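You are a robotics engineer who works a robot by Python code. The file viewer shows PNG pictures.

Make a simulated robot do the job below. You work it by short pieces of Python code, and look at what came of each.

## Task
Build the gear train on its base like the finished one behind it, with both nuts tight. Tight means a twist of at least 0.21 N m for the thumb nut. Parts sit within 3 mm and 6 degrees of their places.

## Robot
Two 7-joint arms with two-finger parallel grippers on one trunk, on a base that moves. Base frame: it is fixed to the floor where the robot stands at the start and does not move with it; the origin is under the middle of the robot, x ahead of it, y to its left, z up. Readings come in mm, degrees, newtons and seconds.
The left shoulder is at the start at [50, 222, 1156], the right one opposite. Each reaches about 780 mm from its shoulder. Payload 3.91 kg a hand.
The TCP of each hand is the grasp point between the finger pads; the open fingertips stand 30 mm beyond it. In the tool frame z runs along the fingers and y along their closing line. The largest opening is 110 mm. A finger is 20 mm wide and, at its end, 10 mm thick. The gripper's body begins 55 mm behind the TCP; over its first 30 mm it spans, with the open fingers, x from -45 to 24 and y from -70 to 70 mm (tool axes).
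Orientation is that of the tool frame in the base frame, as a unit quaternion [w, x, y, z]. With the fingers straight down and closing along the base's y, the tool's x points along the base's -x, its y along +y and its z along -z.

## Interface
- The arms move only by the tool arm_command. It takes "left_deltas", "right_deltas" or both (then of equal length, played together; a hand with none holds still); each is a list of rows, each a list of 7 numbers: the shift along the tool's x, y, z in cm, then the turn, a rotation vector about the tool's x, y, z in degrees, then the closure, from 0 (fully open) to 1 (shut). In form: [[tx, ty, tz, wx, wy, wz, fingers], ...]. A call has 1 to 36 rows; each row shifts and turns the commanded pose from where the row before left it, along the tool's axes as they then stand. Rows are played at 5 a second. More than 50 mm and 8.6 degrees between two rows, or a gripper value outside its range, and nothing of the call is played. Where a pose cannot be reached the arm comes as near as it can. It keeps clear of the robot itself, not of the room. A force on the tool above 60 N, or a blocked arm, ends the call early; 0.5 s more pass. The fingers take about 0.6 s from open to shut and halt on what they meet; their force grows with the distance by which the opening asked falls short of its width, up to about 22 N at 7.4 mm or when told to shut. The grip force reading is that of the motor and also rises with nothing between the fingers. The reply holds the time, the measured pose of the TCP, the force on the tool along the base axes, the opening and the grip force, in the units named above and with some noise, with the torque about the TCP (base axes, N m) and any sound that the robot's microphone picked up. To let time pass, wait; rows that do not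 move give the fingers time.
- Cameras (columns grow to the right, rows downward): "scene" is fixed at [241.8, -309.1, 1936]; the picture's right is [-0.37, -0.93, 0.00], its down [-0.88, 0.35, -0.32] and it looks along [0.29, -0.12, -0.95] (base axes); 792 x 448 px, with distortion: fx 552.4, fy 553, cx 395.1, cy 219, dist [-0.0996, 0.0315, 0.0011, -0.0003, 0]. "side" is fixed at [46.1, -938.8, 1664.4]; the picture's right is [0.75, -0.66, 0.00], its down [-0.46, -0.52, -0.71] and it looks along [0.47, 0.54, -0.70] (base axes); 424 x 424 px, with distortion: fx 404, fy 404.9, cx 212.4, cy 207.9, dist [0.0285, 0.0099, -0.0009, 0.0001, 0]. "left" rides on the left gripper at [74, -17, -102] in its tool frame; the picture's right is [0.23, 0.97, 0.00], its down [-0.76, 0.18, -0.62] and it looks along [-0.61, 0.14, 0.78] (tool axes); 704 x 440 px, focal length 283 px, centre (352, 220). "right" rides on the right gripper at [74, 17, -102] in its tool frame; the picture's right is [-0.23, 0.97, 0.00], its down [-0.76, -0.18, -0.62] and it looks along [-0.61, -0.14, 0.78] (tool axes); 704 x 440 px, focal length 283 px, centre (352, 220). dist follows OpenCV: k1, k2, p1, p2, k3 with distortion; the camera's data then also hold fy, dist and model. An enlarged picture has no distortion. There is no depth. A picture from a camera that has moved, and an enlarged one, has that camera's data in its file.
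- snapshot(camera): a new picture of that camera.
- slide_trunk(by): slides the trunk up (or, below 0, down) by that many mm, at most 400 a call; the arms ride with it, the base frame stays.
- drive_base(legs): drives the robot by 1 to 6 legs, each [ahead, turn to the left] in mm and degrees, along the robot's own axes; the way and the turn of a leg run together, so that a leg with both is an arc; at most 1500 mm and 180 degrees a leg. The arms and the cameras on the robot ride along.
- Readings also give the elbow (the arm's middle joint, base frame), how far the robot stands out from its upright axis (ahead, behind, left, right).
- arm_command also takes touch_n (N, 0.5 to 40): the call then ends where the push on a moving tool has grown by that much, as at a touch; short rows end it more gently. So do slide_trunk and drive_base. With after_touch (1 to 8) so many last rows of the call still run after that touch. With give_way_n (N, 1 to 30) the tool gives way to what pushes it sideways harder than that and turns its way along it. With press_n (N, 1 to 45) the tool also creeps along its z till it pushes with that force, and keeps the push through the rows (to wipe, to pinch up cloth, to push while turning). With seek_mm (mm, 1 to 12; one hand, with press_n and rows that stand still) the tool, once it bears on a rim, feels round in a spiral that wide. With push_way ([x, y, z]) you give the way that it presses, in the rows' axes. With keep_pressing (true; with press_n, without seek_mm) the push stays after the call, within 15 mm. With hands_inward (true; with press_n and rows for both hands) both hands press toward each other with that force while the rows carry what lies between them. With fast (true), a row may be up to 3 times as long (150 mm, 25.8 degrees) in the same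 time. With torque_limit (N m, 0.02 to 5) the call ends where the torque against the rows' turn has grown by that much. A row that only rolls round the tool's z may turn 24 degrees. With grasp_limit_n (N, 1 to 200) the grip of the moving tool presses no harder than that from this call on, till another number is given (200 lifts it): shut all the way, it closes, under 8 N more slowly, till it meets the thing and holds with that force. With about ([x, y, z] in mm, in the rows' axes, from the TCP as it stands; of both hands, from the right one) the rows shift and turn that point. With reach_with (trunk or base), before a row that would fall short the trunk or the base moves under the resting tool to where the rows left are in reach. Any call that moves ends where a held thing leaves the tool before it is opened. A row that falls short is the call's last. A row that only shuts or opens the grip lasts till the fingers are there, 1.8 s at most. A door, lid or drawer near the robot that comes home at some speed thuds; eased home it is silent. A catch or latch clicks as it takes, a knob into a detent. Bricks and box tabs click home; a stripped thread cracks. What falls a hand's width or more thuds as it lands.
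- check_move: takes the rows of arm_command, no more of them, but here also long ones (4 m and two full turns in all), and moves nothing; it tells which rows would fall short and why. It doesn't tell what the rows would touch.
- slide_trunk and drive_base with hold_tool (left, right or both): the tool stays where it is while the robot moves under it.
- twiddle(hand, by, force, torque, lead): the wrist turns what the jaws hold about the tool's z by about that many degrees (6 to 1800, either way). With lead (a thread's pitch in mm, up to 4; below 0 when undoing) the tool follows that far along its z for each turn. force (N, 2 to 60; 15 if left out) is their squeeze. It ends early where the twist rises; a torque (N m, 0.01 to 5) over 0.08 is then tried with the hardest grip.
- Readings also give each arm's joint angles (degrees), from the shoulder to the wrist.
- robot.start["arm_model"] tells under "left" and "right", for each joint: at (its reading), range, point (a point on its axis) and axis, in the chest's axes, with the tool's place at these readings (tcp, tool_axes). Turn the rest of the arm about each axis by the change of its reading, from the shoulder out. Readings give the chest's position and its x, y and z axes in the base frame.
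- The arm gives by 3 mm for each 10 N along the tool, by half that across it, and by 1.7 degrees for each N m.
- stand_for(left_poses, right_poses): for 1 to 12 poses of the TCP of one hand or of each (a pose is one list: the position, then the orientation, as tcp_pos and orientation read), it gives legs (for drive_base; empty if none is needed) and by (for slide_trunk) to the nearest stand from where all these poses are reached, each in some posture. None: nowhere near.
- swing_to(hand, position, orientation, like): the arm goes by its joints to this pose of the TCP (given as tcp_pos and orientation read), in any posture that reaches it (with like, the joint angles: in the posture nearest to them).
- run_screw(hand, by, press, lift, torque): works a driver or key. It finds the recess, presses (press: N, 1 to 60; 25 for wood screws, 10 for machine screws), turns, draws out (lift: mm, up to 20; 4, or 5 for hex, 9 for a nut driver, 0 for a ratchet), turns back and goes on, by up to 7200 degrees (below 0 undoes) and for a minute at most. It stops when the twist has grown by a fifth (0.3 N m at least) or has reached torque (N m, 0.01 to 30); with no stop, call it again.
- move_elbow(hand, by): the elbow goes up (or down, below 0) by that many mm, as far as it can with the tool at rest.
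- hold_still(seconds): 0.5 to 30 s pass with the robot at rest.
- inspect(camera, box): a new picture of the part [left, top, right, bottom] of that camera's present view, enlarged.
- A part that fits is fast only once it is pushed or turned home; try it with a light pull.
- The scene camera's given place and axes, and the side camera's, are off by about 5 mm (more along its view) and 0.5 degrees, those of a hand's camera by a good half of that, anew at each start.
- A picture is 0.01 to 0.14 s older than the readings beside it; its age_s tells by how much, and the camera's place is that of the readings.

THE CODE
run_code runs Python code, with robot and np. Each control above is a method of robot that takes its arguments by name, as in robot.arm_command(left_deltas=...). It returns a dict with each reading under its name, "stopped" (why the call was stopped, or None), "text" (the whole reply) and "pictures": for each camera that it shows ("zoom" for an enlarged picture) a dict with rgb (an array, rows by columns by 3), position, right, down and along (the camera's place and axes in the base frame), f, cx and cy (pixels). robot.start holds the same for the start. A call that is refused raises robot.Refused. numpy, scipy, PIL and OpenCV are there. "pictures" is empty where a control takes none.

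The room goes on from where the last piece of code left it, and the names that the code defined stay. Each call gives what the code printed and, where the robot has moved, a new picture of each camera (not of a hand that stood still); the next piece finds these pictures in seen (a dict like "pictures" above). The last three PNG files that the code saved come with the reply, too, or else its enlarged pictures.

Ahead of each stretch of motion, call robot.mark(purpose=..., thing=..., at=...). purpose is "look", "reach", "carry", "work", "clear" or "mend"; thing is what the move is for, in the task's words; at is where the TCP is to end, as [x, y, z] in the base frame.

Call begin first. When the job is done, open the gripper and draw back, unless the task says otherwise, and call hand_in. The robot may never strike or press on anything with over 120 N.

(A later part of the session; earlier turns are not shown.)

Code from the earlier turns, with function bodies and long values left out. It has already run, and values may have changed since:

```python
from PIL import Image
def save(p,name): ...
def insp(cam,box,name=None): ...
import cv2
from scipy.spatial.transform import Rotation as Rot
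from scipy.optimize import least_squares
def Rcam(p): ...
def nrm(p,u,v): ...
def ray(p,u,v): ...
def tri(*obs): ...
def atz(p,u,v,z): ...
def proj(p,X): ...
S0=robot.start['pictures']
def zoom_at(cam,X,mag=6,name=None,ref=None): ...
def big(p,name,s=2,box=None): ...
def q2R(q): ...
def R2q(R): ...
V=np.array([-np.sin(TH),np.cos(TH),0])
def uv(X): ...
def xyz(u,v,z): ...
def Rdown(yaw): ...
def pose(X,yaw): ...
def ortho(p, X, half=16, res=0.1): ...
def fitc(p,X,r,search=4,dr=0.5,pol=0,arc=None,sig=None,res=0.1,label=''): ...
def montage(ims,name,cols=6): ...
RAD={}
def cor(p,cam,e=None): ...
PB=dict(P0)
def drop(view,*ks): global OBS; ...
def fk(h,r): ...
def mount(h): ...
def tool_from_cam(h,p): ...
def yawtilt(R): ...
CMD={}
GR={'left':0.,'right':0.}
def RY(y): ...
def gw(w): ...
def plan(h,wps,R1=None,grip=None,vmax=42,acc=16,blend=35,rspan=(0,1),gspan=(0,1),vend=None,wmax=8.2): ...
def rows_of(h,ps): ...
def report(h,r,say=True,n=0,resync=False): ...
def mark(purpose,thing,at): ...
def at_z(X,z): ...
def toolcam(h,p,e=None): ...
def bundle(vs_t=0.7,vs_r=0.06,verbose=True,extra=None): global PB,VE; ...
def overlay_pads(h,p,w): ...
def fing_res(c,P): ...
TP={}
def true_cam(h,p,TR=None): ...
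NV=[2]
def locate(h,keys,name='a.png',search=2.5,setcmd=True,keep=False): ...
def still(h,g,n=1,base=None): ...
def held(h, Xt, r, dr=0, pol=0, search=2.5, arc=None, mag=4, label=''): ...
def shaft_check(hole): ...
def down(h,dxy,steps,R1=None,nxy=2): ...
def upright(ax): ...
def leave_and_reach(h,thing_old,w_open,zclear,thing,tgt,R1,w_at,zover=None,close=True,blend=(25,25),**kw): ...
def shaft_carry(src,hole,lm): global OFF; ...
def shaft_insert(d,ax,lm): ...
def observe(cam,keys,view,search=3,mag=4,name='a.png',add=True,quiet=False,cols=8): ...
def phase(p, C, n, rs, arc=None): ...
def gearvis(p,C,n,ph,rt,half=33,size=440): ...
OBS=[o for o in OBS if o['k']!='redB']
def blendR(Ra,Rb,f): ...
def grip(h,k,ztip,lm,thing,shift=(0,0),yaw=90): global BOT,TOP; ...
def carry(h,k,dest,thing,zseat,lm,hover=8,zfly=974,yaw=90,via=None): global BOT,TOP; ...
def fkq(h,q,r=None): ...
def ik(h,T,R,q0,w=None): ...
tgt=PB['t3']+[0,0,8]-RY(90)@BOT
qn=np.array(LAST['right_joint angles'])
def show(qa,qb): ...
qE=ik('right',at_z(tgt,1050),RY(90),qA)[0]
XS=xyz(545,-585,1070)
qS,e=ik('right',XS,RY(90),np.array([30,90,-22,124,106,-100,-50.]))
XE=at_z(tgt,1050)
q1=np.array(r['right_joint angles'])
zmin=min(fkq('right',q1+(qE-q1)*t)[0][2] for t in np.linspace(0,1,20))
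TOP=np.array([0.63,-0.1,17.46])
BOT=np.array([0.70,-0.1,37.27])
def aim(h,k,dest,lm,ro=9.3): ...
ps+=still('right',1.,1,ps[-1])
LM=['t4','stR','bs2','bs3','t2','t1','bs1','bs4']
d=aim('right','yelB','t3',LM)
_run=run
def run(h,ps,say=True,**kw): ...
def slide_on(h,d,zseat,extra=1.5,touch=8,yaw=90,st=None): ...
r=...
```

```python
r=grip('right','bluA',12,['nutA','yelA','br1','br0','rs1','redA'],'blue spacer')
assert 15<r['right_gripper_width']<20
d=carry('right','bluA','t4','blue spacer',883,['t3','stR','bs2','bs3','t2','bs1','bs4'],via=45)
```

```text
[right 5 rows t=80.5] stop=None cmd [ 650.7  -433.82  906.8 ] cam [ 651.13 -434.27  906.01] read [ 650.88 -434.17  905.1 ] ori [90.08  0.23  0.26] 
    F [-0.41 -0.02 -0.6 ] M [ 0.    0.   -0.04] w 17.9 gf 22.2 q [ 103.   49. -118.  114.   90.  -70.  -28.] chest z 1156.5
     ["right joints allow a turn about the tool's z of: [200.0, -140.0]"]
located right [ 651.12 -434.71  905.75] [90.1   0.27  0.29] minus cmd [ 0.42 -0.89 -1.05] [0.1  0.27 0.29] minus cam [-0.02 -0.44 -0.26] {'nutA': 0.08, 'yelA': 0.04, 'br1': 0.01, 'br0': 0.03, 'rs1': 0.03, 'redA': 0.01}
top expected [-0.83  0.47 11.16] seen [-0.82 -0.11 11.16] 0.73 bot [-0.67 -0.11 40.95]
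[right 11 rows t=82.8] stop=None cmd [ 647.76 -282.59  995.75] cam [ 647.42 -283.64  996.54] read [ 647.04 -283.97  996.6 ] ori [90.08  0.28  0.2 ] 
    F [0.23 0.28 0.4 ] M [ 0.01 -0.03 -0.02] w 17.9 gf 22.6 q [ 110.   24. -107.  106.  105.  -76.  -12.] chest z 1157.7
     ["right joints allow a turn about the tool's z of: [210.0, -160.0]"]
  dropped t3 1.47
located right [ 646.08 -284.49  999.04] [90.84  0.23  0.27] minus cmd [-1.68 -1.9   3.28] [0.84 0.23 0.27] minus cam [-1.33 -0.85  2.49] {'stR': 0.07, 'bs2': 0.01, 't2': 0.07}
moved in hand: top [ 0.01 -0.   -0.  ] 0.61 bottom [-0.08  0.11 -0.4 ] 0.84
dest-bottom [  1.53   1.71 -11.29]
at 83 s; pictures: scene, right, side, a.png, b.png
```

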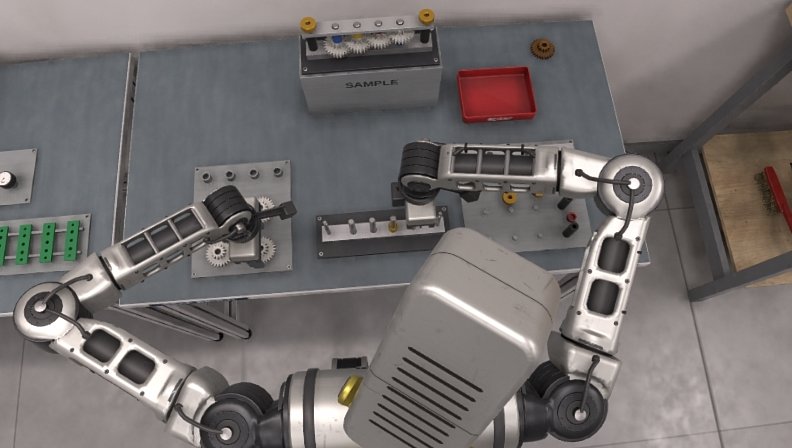

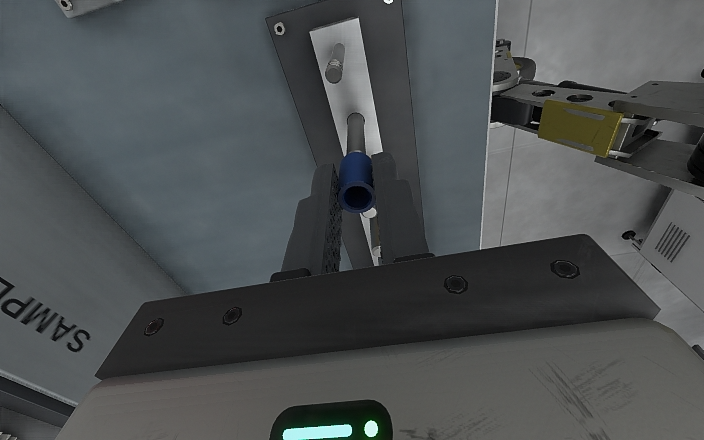

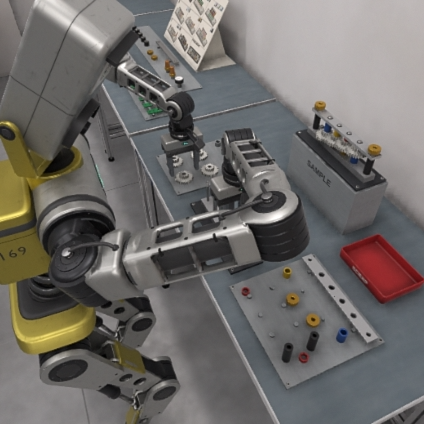

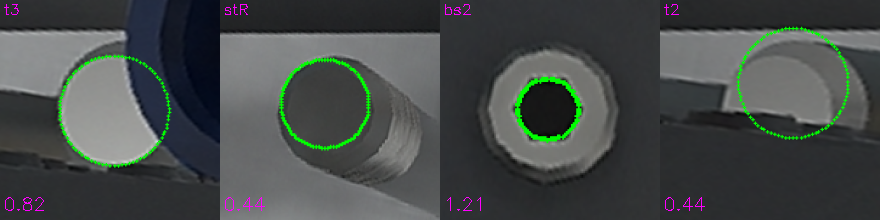

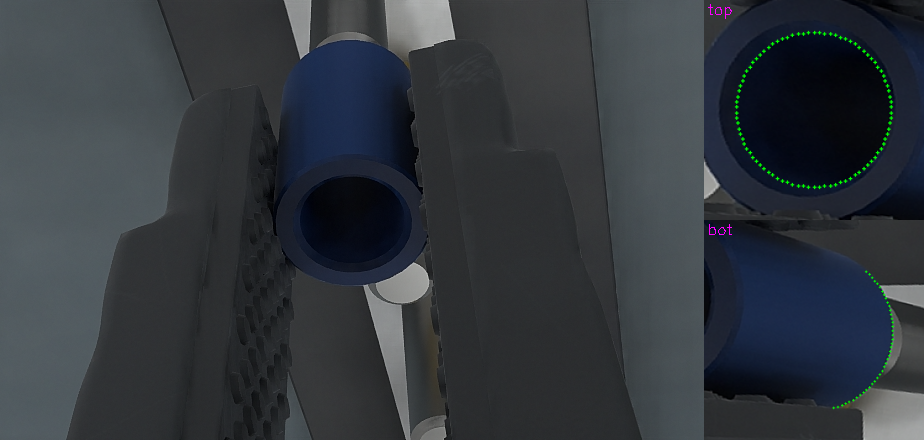

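```python
def observe(cam,keys,view,search=3,mag=4,name='a.png',add=True,quiet=False,cols=8,thr=.52):
    ref=robot.snapshot(camera=cam)['pictures'][cam];pics=[];out=[];vis=[]
    H,W=ref['rgb'].shape[:2]
    for k in keys:
        X=PB[k];q=proj(cor(ref,cam),X)
        if not(5<q[0]<W-5 and 5<q[1]<H-5):continue
        if cam in GR and q[1]>(227+q[0]*.165 if cam=='left' else 318-q[0]*.135) and (q[0]>110 if cam=='left' else q[0]>130):continue
        r,dr,pol=RAD[k];p=None
        for pp in pics:
            q=proj(cor(pp,cam),X);m=(r+search+1)*pp['f']/((X-pp['position'])@pp['along'])*1.2
            if m<q[0]<W-m and m<q[1]<H-m:p=pp;break
        if p is None: p=zoom_at(cam,X,mag,ref=cor(ref,cam));pics.append(p)
        f=fitc(cor(p,cam),X,r,search,dr,pol,arc=ARC.get(k),label=k);cv2.putText(f['vis'],'%.2f'%f['score'],(3,210),0,.6,(255,0,255),1);vis.append(f['vis'])
        if f['score']<thr:continue
        out.append(dict(cam=cam,p=p,k=k,px=f['px'],view=view,d=uv(f['C']-X),score=f['score']))
    if name and vis: montage(vis,name,cols)
    if add: OBS.extend(out)
    return out
ARC={}
def locate(h,keys,name='a.png',search=2.6,setcmd=True,keep=False):
    NV[0]+=1
    ob=observe(h,keys,f'{h}{NV[0]}',search=search,mag=3,name=name,add=False,quiet=True)
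    T0,R0=tool_from_cam(h,ob[0]['p'])
    def TR(x): return T0+x[:3],Rot.from_rotvec(np.radians(x[3:])).as_matrix()@R0
    def er(x,ob):
        o=[]
        for b in ob:
            c,d=ray(true_cam(h,b['p'],TR(x)),*b['px']);q=PB[b['k']]-c;o.append(q-d*(q@d))
        return np.array(o)
    def solve(ob):
        sg=np.array([.25 if b['k'][0]=='t' else .1 for b in ob])[:,None]
        return least_squares(lambda x:np.r_[(er(x,ob)/sg).ravel(),x/np.array([1,1,.6,.06,.06,.09])],np.zeros(6))
    s=solve(ob)
    while 2*s.cost>14+len(ob) and len(ob)>1:
        alt=[solve(ob[:i]+ob[i+1:]) for i in range(len(ob))];i=int(np.argmin([a.cost+4*b['score'] for a,b in zip(alt,ob)]))
        print('  dropped',ob[i]['k'],round(2*s.cost,1));ob.pop(i);s=alt[i]
    e=np.linalg.norm(er(s.x,ob),axis=1);TP[h]=TR(s.x)
    print('located',h,uv(TP[h][0]),yawtilt(TP[h][1]),'minus cmd',uv(TP[h][0]-CMD[h][0]),'minus cam',uv(s.x[:3]),{b['k']:float(round(a,2)) for b,a in zip(ob,e)},round(2*s.cost,1))
    if setcmd:CMD[h]=TP[h]
    if keep:OBS.extend(ob)
    return TP[h]
d=aim('right','bluA','t4',['t3','bs2'])
assert np.linalg.norm(d[:2])<2.5
e=slide_on('right',d,883)
if abs(e)<2:
    CMD['right']=(CMD['right'][0]+[0,0,.5],CMD['right'][1])
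    r=leave_and_reach('right','blue spacer',29,1010,'red spacer',at_z(PB['redA'],914)+1.5*V,RY(90),29,close=False,blend=(15,40))
    locate('right',['nutA','redA','rs1','yelA','br1','br0','bs2','bs3'],name='a.png')
```

```text
located right [ 647.36 -283.71  996.9 ] [90.06  0.27  0.2 ] minus cmd [ 1.27  0.78 -2.14] minus cam [-0.06 -0.07  0.36] {'t3': 0.14, 'bs2': 0.02} 0.8
moved in hand: top [ 0.01 -0.   -0.  ] 0.62 bottom [-0.08  0.12 -0.4 ] 0.85
dest-bottom [ 0.21  0.98 -9.15]
[right 18 rows t=86.7] stop=None cmd [ 647.67 -282.66  922.45] cam [ 647.87 -283.05  924.32] read [ 647.45 -281.96  924.2 ] ori [90.15  0.28  0.18] 
    F [ 0.01 -1.04  5.9 ] M [-0.01  0.06 -0.01] w 17.9 gf 21.6 q [ 102.   22. -113.  106.   97.  -69.  -10.] chest z 1158.2
     ["right joints allow a turn about the tool's z of: [200.0, -160.0]"]
bottom above seat 0.33
[right 12 rows t=90.3] stop=None cmd [ 610.29 -418.86  914.  ] cam [ 611.96 -420.04  913.68] read [ 611.22 -420.78  912.9 ] ori [90.14 -0.13 -0.14] 
    F [-0.6   0.23  0.4 ] M [0.   0.02 0.02] w 28.6 gf 0.0 q [ 104.   50. -118.  123.   89.  -71.  -20.] chest z 1157.6
     ["right joints allow a turn about the tool's z of: [190.0, -150.0]"]
located right [ 611.02 -419.22  912.86] [90.12 -0.16 -0.11] minus cmd [ 0.74 -0.36 -1.14] minus cam [-0.93  0.82 -0.82] {'nutA': 0.06, 'redA': 0.03, 'yelA': 0.04, 'br1': 0.04, 'br0': 0.05, 'bs3': 0.04} 5.3
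at 90 s; pictures: scene, right, side, b.png, a.png
```

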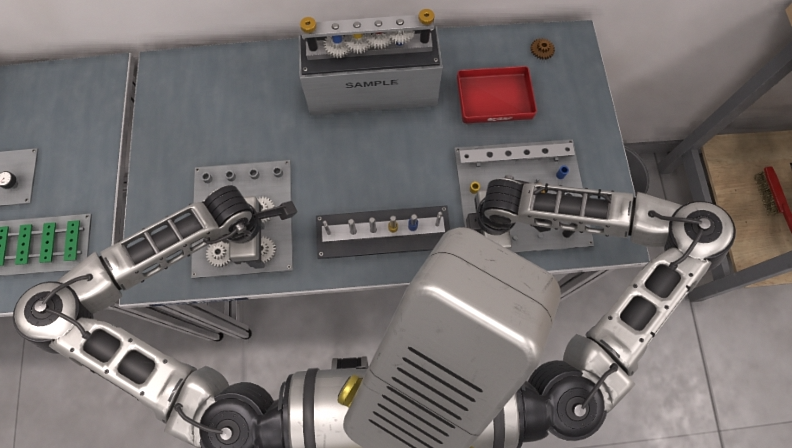

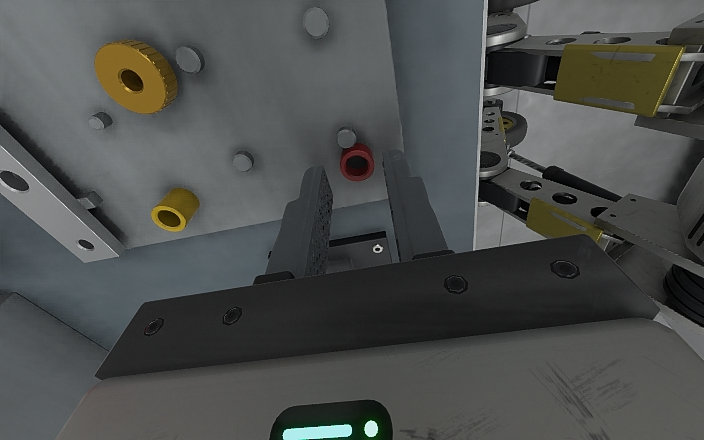

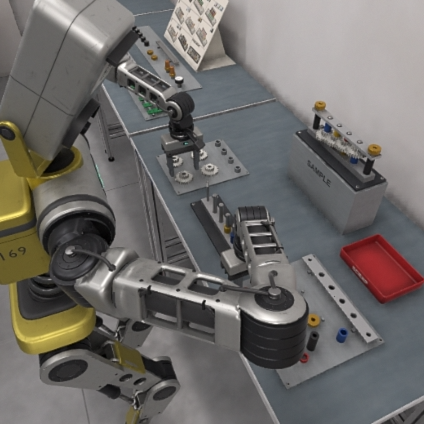

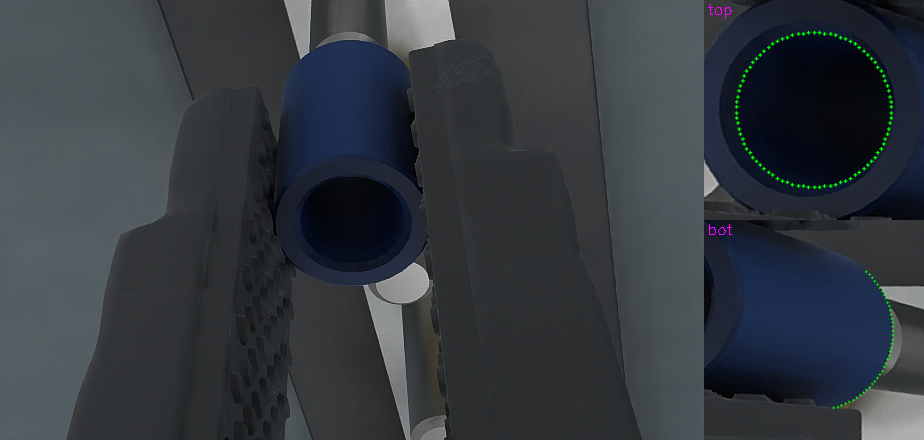

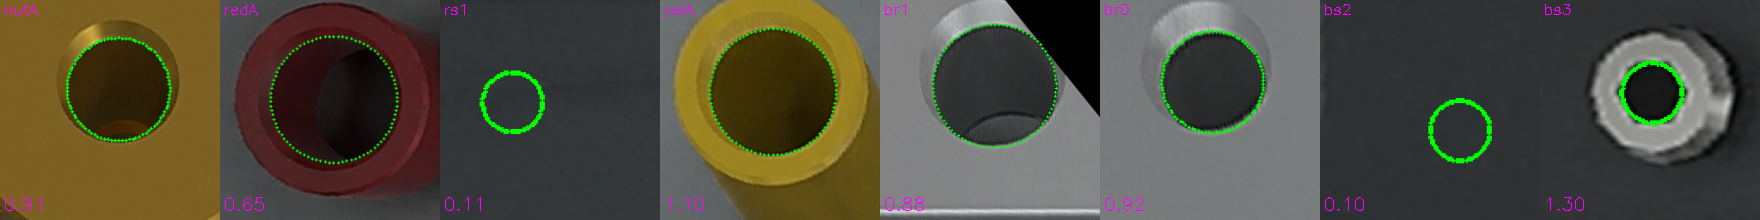

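```python
r=grip('right','redA',2.4,['nutA','yelA','br1','br0','bs2','bs3'],'red spacer',shift=(0,1.8))
assert 15<r['right_gripper_width']<20
d=carry('right','redA','t2','red spacer',883,['t3','t4','t1','t2','bs1','bs4','stL','ls2'],hover=9)
```

```text
[right 4 rows t=91.7] stop=None cmd [ 610.29 -418.56  897.2 ] cam [ 610.61 -417.37  896.42] read [ 610.41 -417.89  896.7 ] ori [89.58 -0.21 -0.09] 
    F [-0.22  0.35  0.  ] M [0.01 0.03 0.  ] w 17.7 gf 21.8 q [ 102.   49. -119.  122.   86.  -69.  -18.] chest z 1157.6
     ["right joints allow a turn about the tool's z of: [190.0, -150.0]"]
located right [ 610.2  -417.66  896.66] [89.57 -0.2  -0.07] minus cmd [-0.09  0.9  -0.54] minus cam [-0.41 -0.28  0.25] {'nutA': 0.07, 'yelA': 0.03, 'br0': 0.05, 'bs3': 0.02} 1.4
top expected [ 2.67 -0.18 22.18] seen [ 2.13 -0.08 22.18] 0.62 bot [ 2.12 -0.08 31.87]
[right 12 rows t=94.2] stop=None cmd [ 647.47 -200.52  987.67] cam [ 648.47 -199.74  987.68] read [ 647.78 -199.86  988.2 ] ori [89.55 -0.25 -0.11] 
    F [ 0.16  0.16 -0.3 ] M [0.01 0.03 0.02] w 17.7 gf 22.0 q [ 107.    8. -105.   94.  106.  -77.   -8.] chest z 1157.7
     ["right joints allow a turn about the tool's z of: [210.0, -160.0]"]
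located right [ 648.43 -199.51  987.88] [89.63 -0.22 -0.13] minus cmd [0.96 1.01 0.21] minus cam [-0.04  0.23  0.2 ] {'t1': 0.23, 'bs1': 0.06, 'bs4': 0.06, 'ls2': 0.09} 3.7
moved in hand: top [ 0.06 -0.    0.  ] 0.72 bottom [ 0.1   0.02 -0.4 ] 0.76
dest-bottom [-0.82 -0.94 -9.22]
at 94 s; pictures: scene, right, side, a.png, b.png
```

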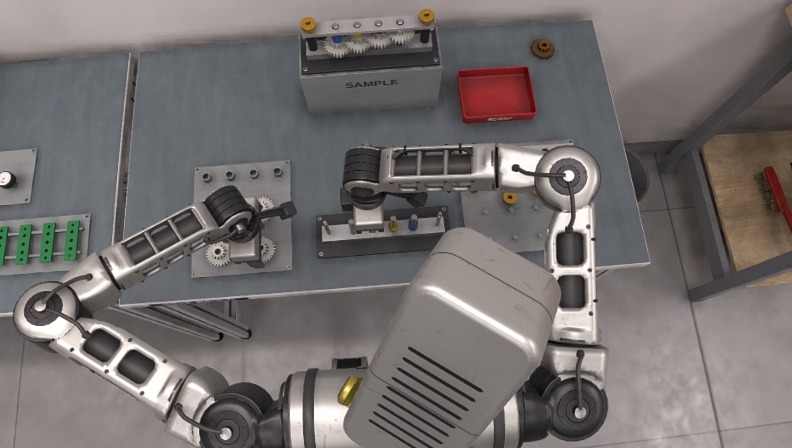

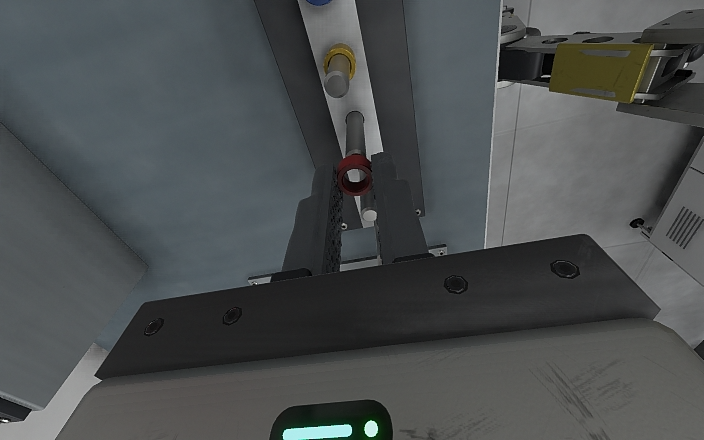

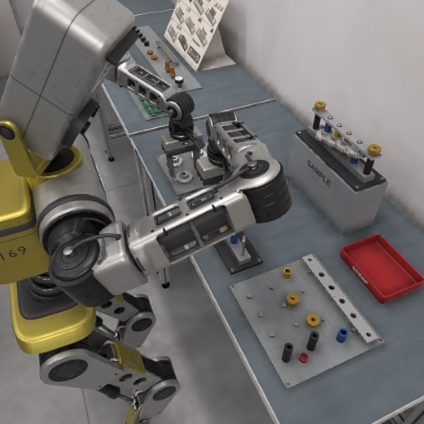

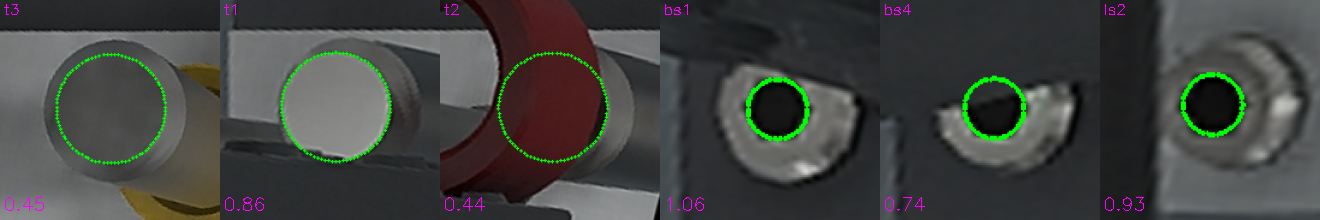

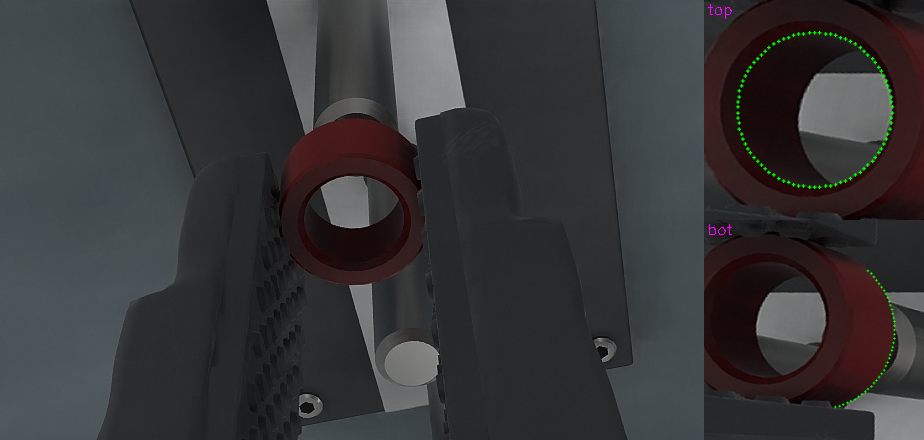

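```python
e=slide_on('right',d,883,extra=1.)
if abs(e)<2:
    r=leave_and_reach('right','red spacer',30,1008,'blue spacer',at_z(PB['bluB'],934),RY(90),30,close=False,blend=(20,45))
    locate('right',['bluB','rs2','rs3','br5','br4','br3','nutB','nutA','postA','postB','redB'],name='a.png')
locate('left',['g4','g2','ls2','ls3','g3'],name='b.png')
```

```text
[right 18 rows t=98.1] stop=None cmd [ 647.54 -200.48  913.86] cam [ 648.17 -200.81  913.84] read [ 646.88 -200.98  915.3 ] ori [90.15  0.01 -0.05] 
    F [-0.61 -0.72  2.8 ] M [0.03 0.02 0.  ] w 17.7 gf 21.9 q [ 100.    6. -111.   94.   99.  -70.   -7.] chest z 1157.7
     ["right joints allow a turn about the tool's z of: [200.0, -160.0]"]
bottom above seat -0.54
[right 18 rows t=102.6] stop=None cmd [ 741.51 -604.65  934.  ] cam [ 741.36 -603.63  933.02] read [ 744.11 -603.47  933.2 ] ori [90.09  0.01  0.09] 
    F [ 0.35  0.22 -0.2 ] M [-0.   -0.03 -0.03] w 29.6 gf 0.0 q [ 102.   57. -114.   82.   98.  -77.  -68.] chest z 1157.6
     ["right joints allow a turn about the tool's z of: [240.0, -100.0]"]
located right [ 742.67 -604.23  932.87] [90.08  0.05  0.07] minus cmd [ 1.16  0.42 -1.13] minus cam [ 1.3  -0.6  -0.16] {'bluB': 0.04, 'rs3': 0.08, 'br5': 0.03, 'postA': 0.04, 'postB': 0.08, 'redB': 0.05} 4.5
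located left [628.59  22.62 923.49] [89.82 -0.08  0.07] minus cmd [-0.1  -0.31 -0.19] minus cam [ 0.32 -0.38  0.5 ] {'g4': 0.0, 'g2': 0.04, 'ls2': 0.02, 'g3': 0.05} 1.5
at 103 s; pictures: scene, right, side, a.png, b.png
```

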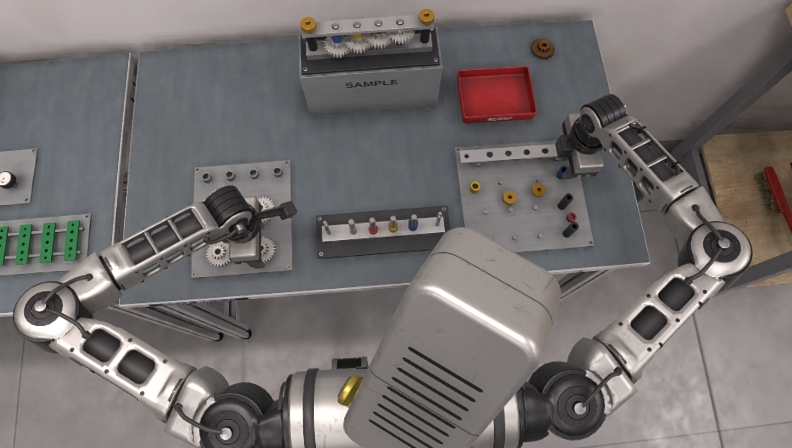

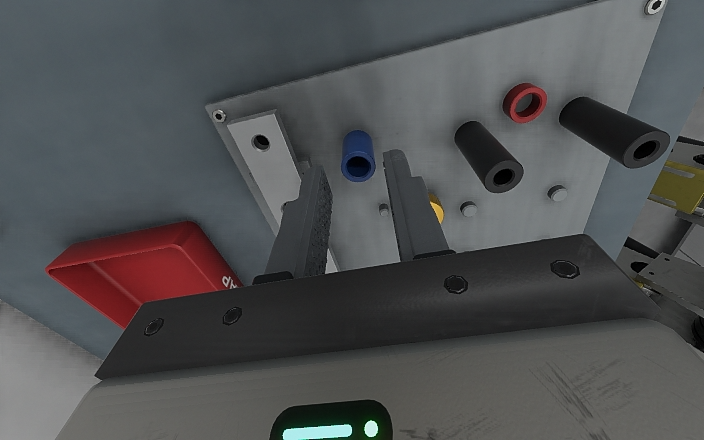

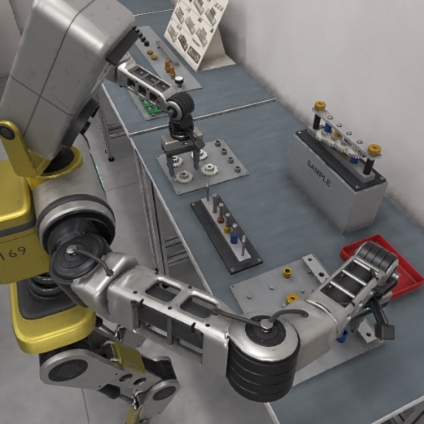

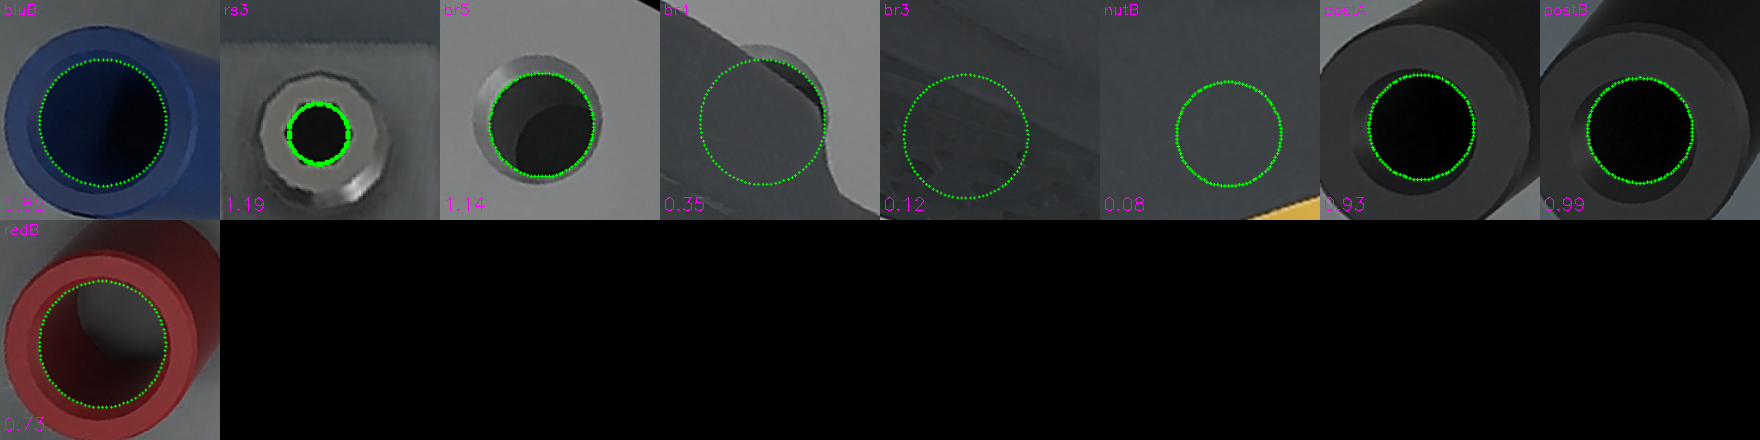

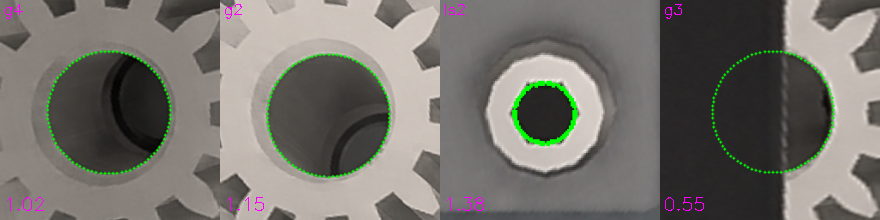

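```python
_aim=aim
def aim(h,k,dest,lm,**kw):
    if k[0]!='g':return _aim(h,k,dest,lm,**kw)
    global TOP,BOT,WPH
    locate(h,lm,name='a.png');T,R=TP[h]
    f=held(h,TOP,6.1,0,1,search=1.5,mag=2.6,label='top');print('moved in hand',f['t']-TOP,round(f['score'],2))
    Cp=f['C']+[0,0,.45];Cw=Cp+R@(BOT-TOP)*12/19.5
    pp=phase(f['p'],Cp,13,[11.5,12.2,13],arc=[(180,360)]);pw=phase(f['p'],Cw,26,[24.5,25.3,26],arc=[(215,326)]);WPH=pw[0]
    print('phase pinion',np.array(pp),'wheel',np.array(pw))
    d=PB[dest]-(T+R@BOT);print('dest-bottom',uv(d))
    Image.fromarray(np.hstack([f['p']['rgb'],gearvis(f['p'],Cp,13,pp[0],14.8,17),gearvis(f['p'],Cw,26,pw[0],27.8)])).save('b.png')
    return d
r=grip('left','g4',1.7,['g2','ls2','ls3','g1','g3'],'gear')
assert 51<r['left_gripper_width']<58
LMG=['t1','t2','t3','t4','stL','stR','bs1','bs2','bs3','bs4','ls3']
d=carry('left','g4','t1','gear',883,[k for k in LMG if k!='t1'],hover=8)
```

```text
[left 5 rows t=104.6] stop=None cmd [627.38  22.69 896.5 ] cam [628.27  24.79 895.29] read [627.95  22.99 896.4 ] ori [89.83  0.04  0.16] 
    F [ 0.38  0.12 -0.4 ] M [-0.01 -0.    0.01] w 54.7 gf 22.4 q [  99.   62. -115.  120.  -95.   73.  -32.] chest z 1157.6
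     ["left joints allow a turn about the tool's z of: [140.0, -200.0]"]
located left [628.16  23.57 895.72] [89.8   0.04  0.15] minus cmd [ 0.77  0.88 -0.78] minus cam [-0.11 -1.22  0.43] {'g2': 0.02, 'ls2': 0.02} 2.2
top expected [ 0.92  0.78 11.41] seen [ 0.82 -0.07 11.41] 0.94 bot [ 0.87 -0.07 30.92]
[left 12 rows t=107.2] stop=None cmd [ 647.47 -161.97  985.72] cam [ 646.22 -161.74  984.11] read [ 647.53 -162.82  983.8 ] ori [89.8  -0.01  0.08] 
    F [-0.36 -0.53 -0.6 ] M [ 0.01 -0.03  0.04] w 54.7 gf 22.0 q [ 105.   28. -104.  109.  -79.   79.  -11.] chest z 1157.6
     ["left joints allow a turn about the tool's z of: [160.0, -210.0]"]
located left [ 646.33 -162.41  984.37] [89.8   0.02  0.1 ] minus cmd [-1.14 -0.43 -1.34] minus cam [ 0.11 -0.66  0.27] {'t2': 0.02, 'stL': 0.02, 'ls3': 0.03} 1.1
moved in hand [-0.   -0.03  0.  ] 0.78
phase pinion [ 6.54 13.36] wheel [ 6.8  18.96]
dest-bottom [ 1.13  0.38 -6.66]
at 107 s; pictures: scene, left, side, a.png, b.png
```

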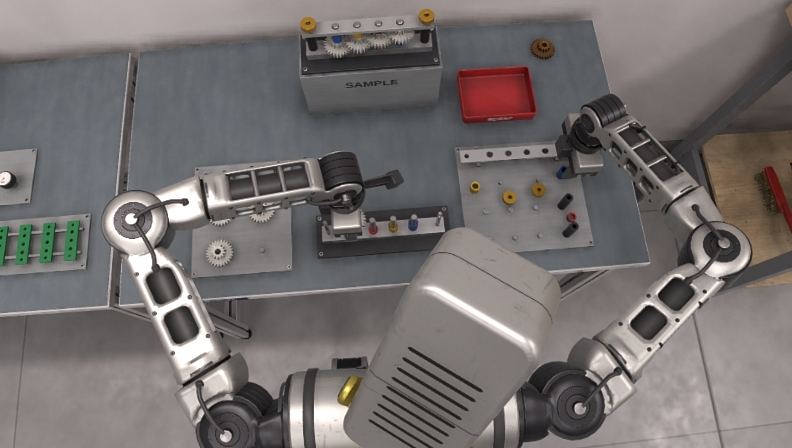

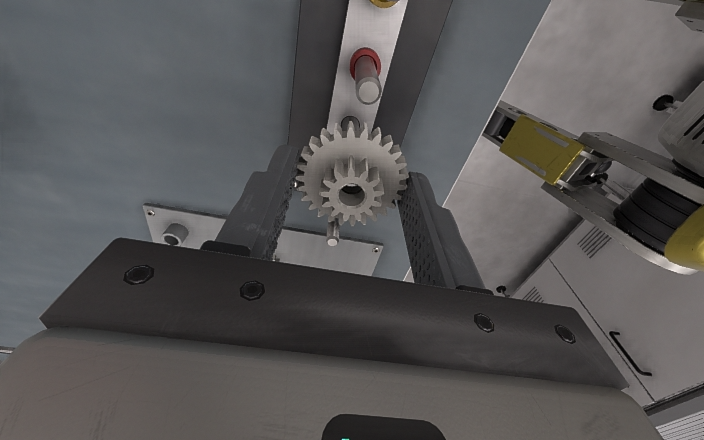

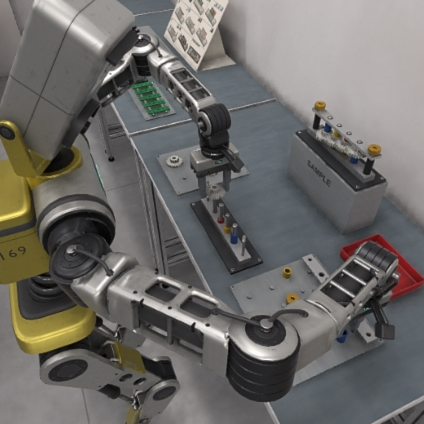

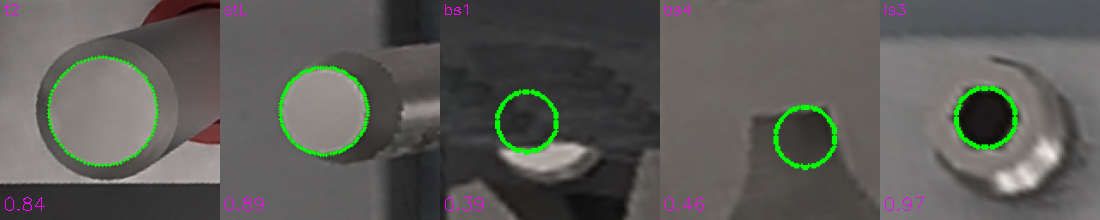

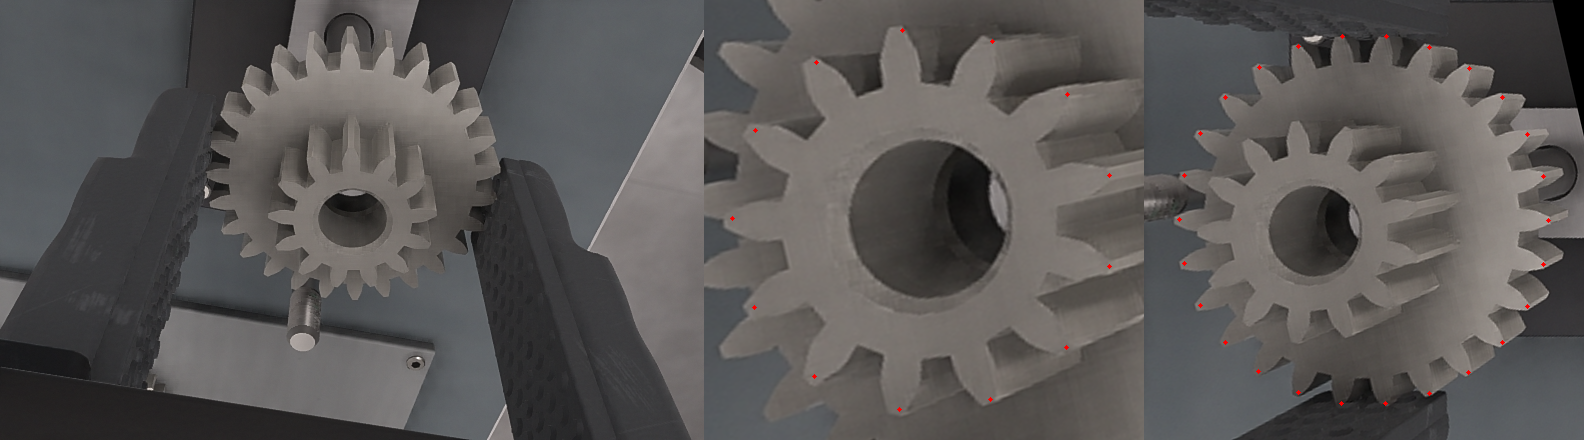

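```python
def placed_gear(i,name='c.png'):
    X=at_z(PB['h%d'%i],883+10*(i-1)+20)
    pz=cor(zoom_at('scene',xyz(648,-222,915),6,ref=cor(S0['scene'],'scene')),'scene')
    pp=phase(pz,X,13,[11.5,12.2,13],arc=[(69,291)]);pw=phase(pz,X-[0,0,12],26,[24.5,25.3,26],arc=[(125,305)])
    print('gear',i,'pinion',np.array(pp),'wheel',np.array(pw))
    ps_=zoom_at('side',xyz(648,-222,915),6,ref=cor(S0['side'],'side'))
    Image.fromarray(np.hstack([pz['rgb'][10:434],ps_['rgb'][:424]])).save(name)
    return pp[0]
e=slide_on('left',d,883,extra=1.)
if abs(e)<2:
    r=leave_and_reach('left','gear',67,1008,'gear',at_z(PB['g3'],922),RY(90),67,close=False,blend=(15,50))
    locate('left',['g3','g1','g2','ls1','ls2'],name='a.png')
    ph=placed_gear(1)
```

```text
[left 18 rows t=111.0] stop=None cmd [ 647.46 -162.    912.92] cam [ 647.78 -160.97  913.94] read [ 648.46 -162.11  913.3 ] ori [89.72  0.04 -0.03] 
    F [-0.45 -2.24  1.3 ] M [ 0.02  0.04 -0.01] w 54.7 gf 21.3 q [  99.   26. -110.  108.  -88.   72.   -9.] chest z 1157.2
     ["left joints allow a turn about the tool's z of: [160.0, -180.0]"]
bottom above seat -0.19
[left 15 rows t=114.9] stop=None cmd [627.28 107.77 922.  ] cam [628.82 107.85 921.85] read [627.58 106.65 922.4 ] ori [90.03 -0.    0.04] 
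    F [0.1  0.35 0.9 ] M [ 0.02 -0.04 -0.02] w 66.7 gf 0.1 q [ 104.   76. -115.  117.  -92.   78.  -49.] chest z 1156.7
     ["left joints allow a turn about the tool's z of: [120.0, -220.0]"]
located left [627.67 107.39 921.66] [90.05 -0.02  0.05] minus cmd [ 0.39 -0.38 -0.34] minus cam [-1.15 -0.47 -0.19] {'g3': 0.05, 'g1': 0.02, 'ls1': 0.04} 2.2
gear 1 pinion [ 5.94 25.68] wheel [ 6.65 33.18]
at 115 s; pictures: scene, left, side, a.png, c.png
```

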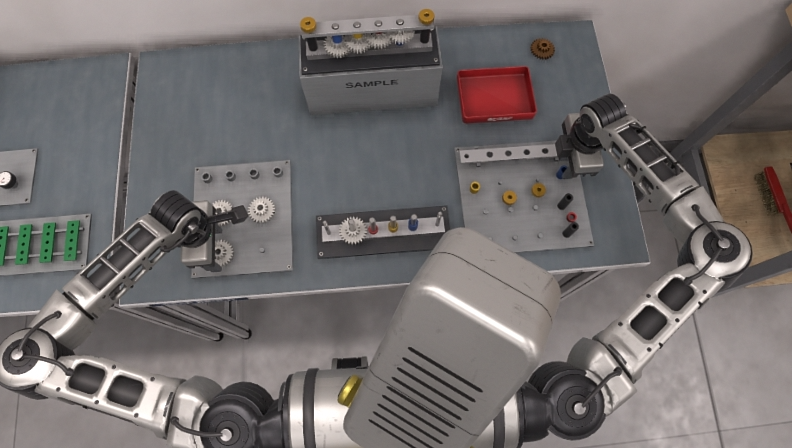

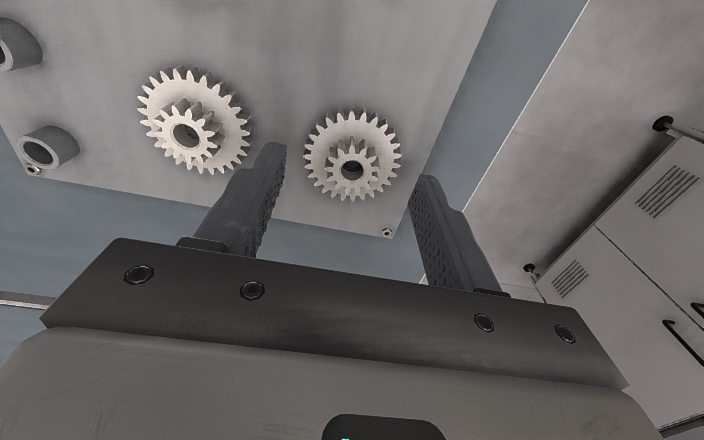

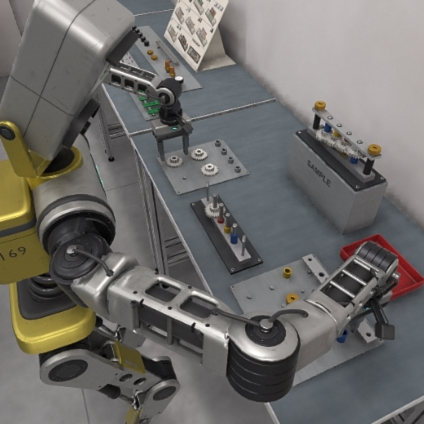

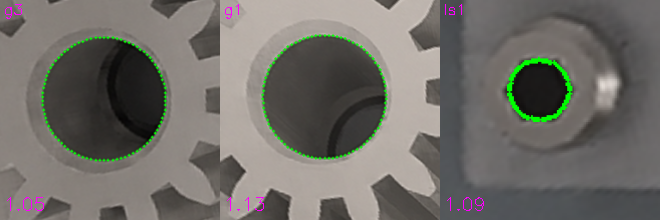

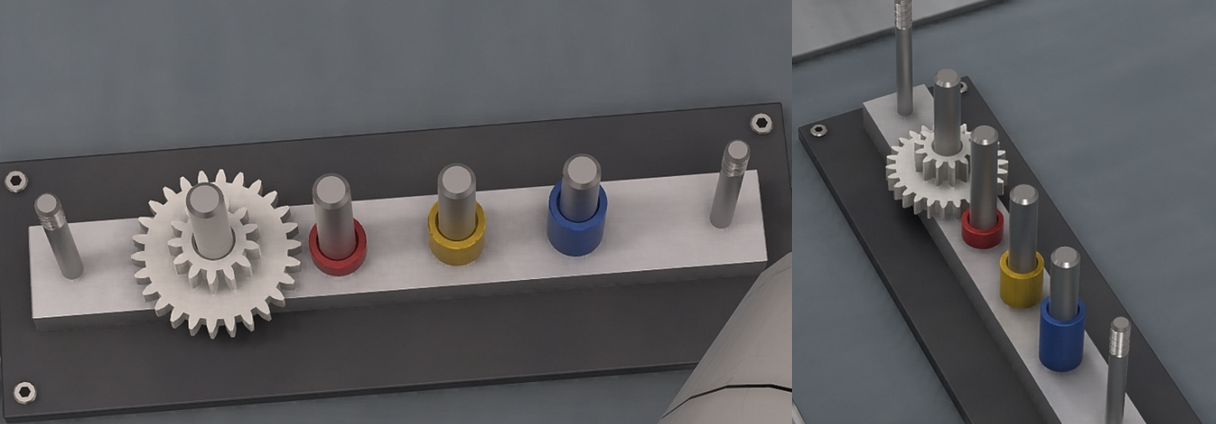

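```python
r=grip('left','g3',1.9,['g1','ls1','g2'],'gear')
assert 51<r['left_gripper_width']<58
d=carry('left','g3','t2','gear',893,[k for k in LMG if k!='t2'],hover=8,yaw=90.3)
```

```text
[left 5 rows t=117.0] stop=None cmd [627.28 107.77 896.7 ] cam [627.14 109.9  898.06] read [628.74 108.28 897.5 ] ori [90.09 -0.08  0.11] 
    F [ 0.47 -0.17 -0.6 ] M [ 0.03 -0.01  0.02] w 54.6 gf 21.7 q [ 101.   75. -116.  116.  -94.   75.  -49.] chest z 1156.7
     ["left joints allow a turn about the tool's z of: [120.0, -220.0]"]
located left [627.56 109.   897.7 ] [90.09 -0.08  0.1 ] minus cmd [0.28 1.23 1.  ] minus cam [ 0.42 -0.91 -0.36] {'g1': 0.0, 'ls1': 0.01} 1.4
top expected [ 1.25  0.26 13.39] seen [ 0.63  0.08 13.39] 0.89 bot [ 0.66  0.08 32.9 ]
[left 15 rows t=120.1] stop=None cmd [ 647.63 -201.98  987.7 ] cam [ 647.69 -200.37  988.42] read [ 648.41 -201.86  989.5 ] ori [90.12 -0.04  0.01] 
    F [-0.19 -0.06 -1.  ] M [-0.04 -0.    0.02] w 54.6 gf 22.2 q [ 105.   20. -103.  104.  -78.   79.   -8.] chest z 1157.0
     ["left joints allow a turn about the tool's z of: [160.0, -210.0]"]
located left [ 647.83 -200.98  988.37] [90.14 -0.07  0.02] minus cmd [0.2  1.   0.67] minus cam [ 0.14 -0.61 -0.05] {'t3': 0.22, 'bs1': 0.01, 'bs4': 0.04, 'ls3': 0.03} 1.8
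moved in hand [-0.04 -0.03 -0.  ] 0.75
phase pinion [ 6.46 12.72] wheel [ 6.81 16.17]
dest-bottom [-0.16 -1.01 -8.67]
at 120 s; pictures: scene, left, side, a.png, b.png
```

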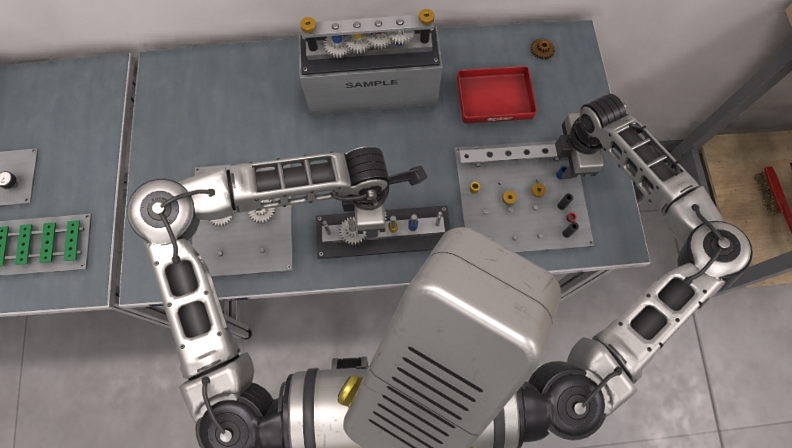

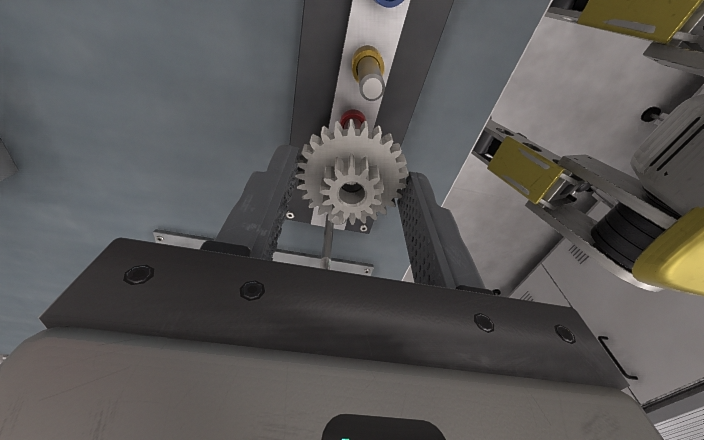

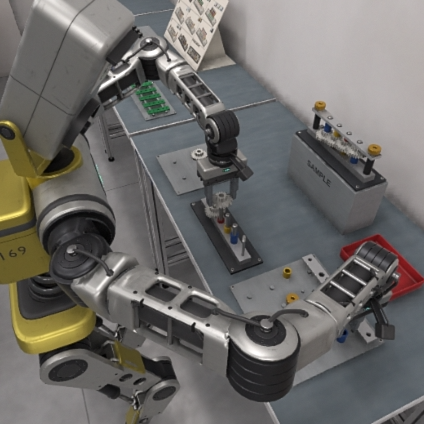

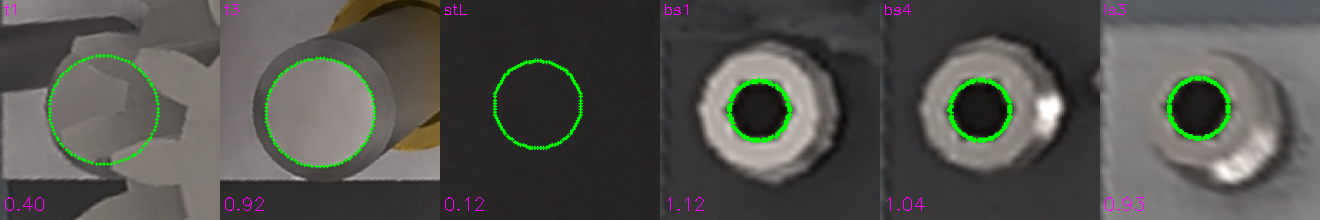

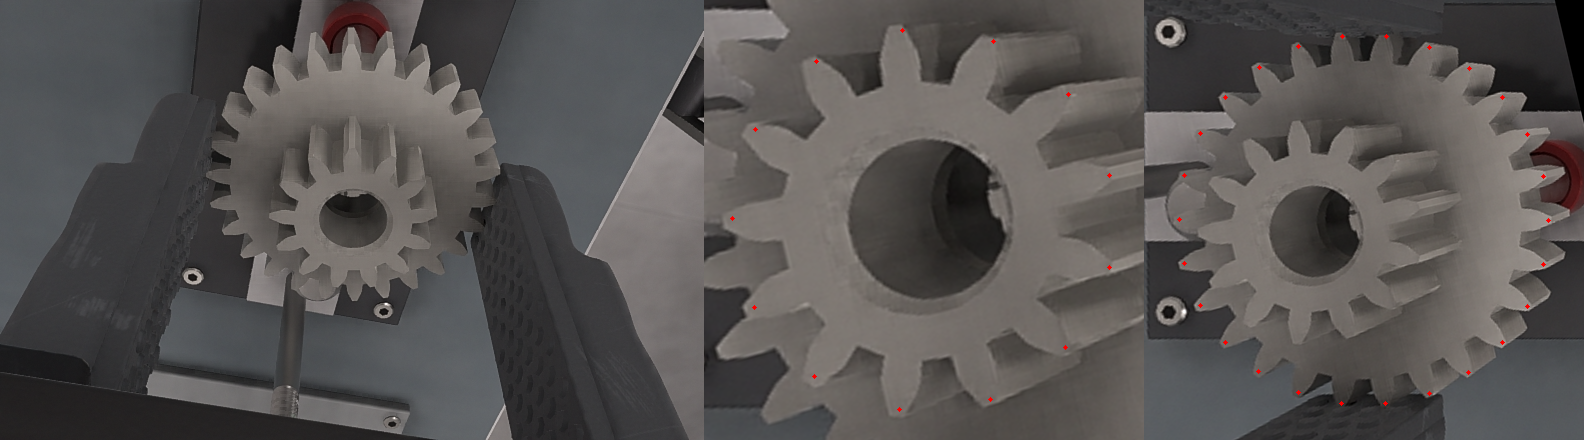

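```python
def gear_on(d,zseat,yaw):
    T,R=TP['left'];tot=(T+R@BOT)[2]-zseat;gap=-d[2]
    st=[(gap-1)/2]*2+[2.5,2.5];rest=tot-sum(st)-12;n=int(np.ceil(rest/5));st+=[rest/n]*n+[2,2,3,3,2,1.2]
    return slide_on('left',d,zseat,yaw=yaw,st=st,touch=7)
e=gear_on(d,893,90.4)
if abs(e)<2:
    r=leave_and_reach('left','gear',67,1008,'gear',at_z(PB['g1'],922),RY(90),66,close=False,blend=(18,50))
    locate('left',['g1','g2','ls1'],name='a.png')
    ph=placed_gear(2)
```

```text
[left 18 rows t=124.0] stop=None cmd [ 647.65 -201.99  924.7 ] cam [ 648.27 -201.7   924.82] read [ 649.1  -202.38  926.3 ] ori [90.63 -0.25  0.18] 
    F [-2.63  1.37  0.7 ] M [0.06 0.09 0.01] w 54.6 gf 22.1 q [  99.   19. -108.  103.  -85.   74.   -6.] chest z 1157.0
     ["left joints allow a turn about the tool's z of: [160.0, -180.0]"]
bottom above seat -0.59
[left 16 rows t=128.2] stop=None cmd [712.33 107.84 922.  ] cam [711.84 110.25 921.8 ] read [712.41 109.28 923.2 ] ori [90.14 -0.06 -0.09] 
    F [ 0.13 -0.07 -0.1 ] M [-0.02 -0.04  0.  ] w 66.7 gf 0.0 q [  99.   63. -111.   96.  -87.   77.  -56.] chest z 1158.7
     ["left joints allow a turn about the tool's z of: [110.0, -230.0]"]
located left [710.95 108.84 921.75] [90.17 -0.06 -0.09] minus cmd [-1.38  1.01 -0.25] minus cam [-0.89 -1.4  -0.05] {'g1': 0.0, 'ls1': 0.01} 2.9
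gear 2 pinion [ 7.06 25.59] wheel [-6.4  33.36]
at 128 s; pictures: scene, left, side, a.png, c.png
```

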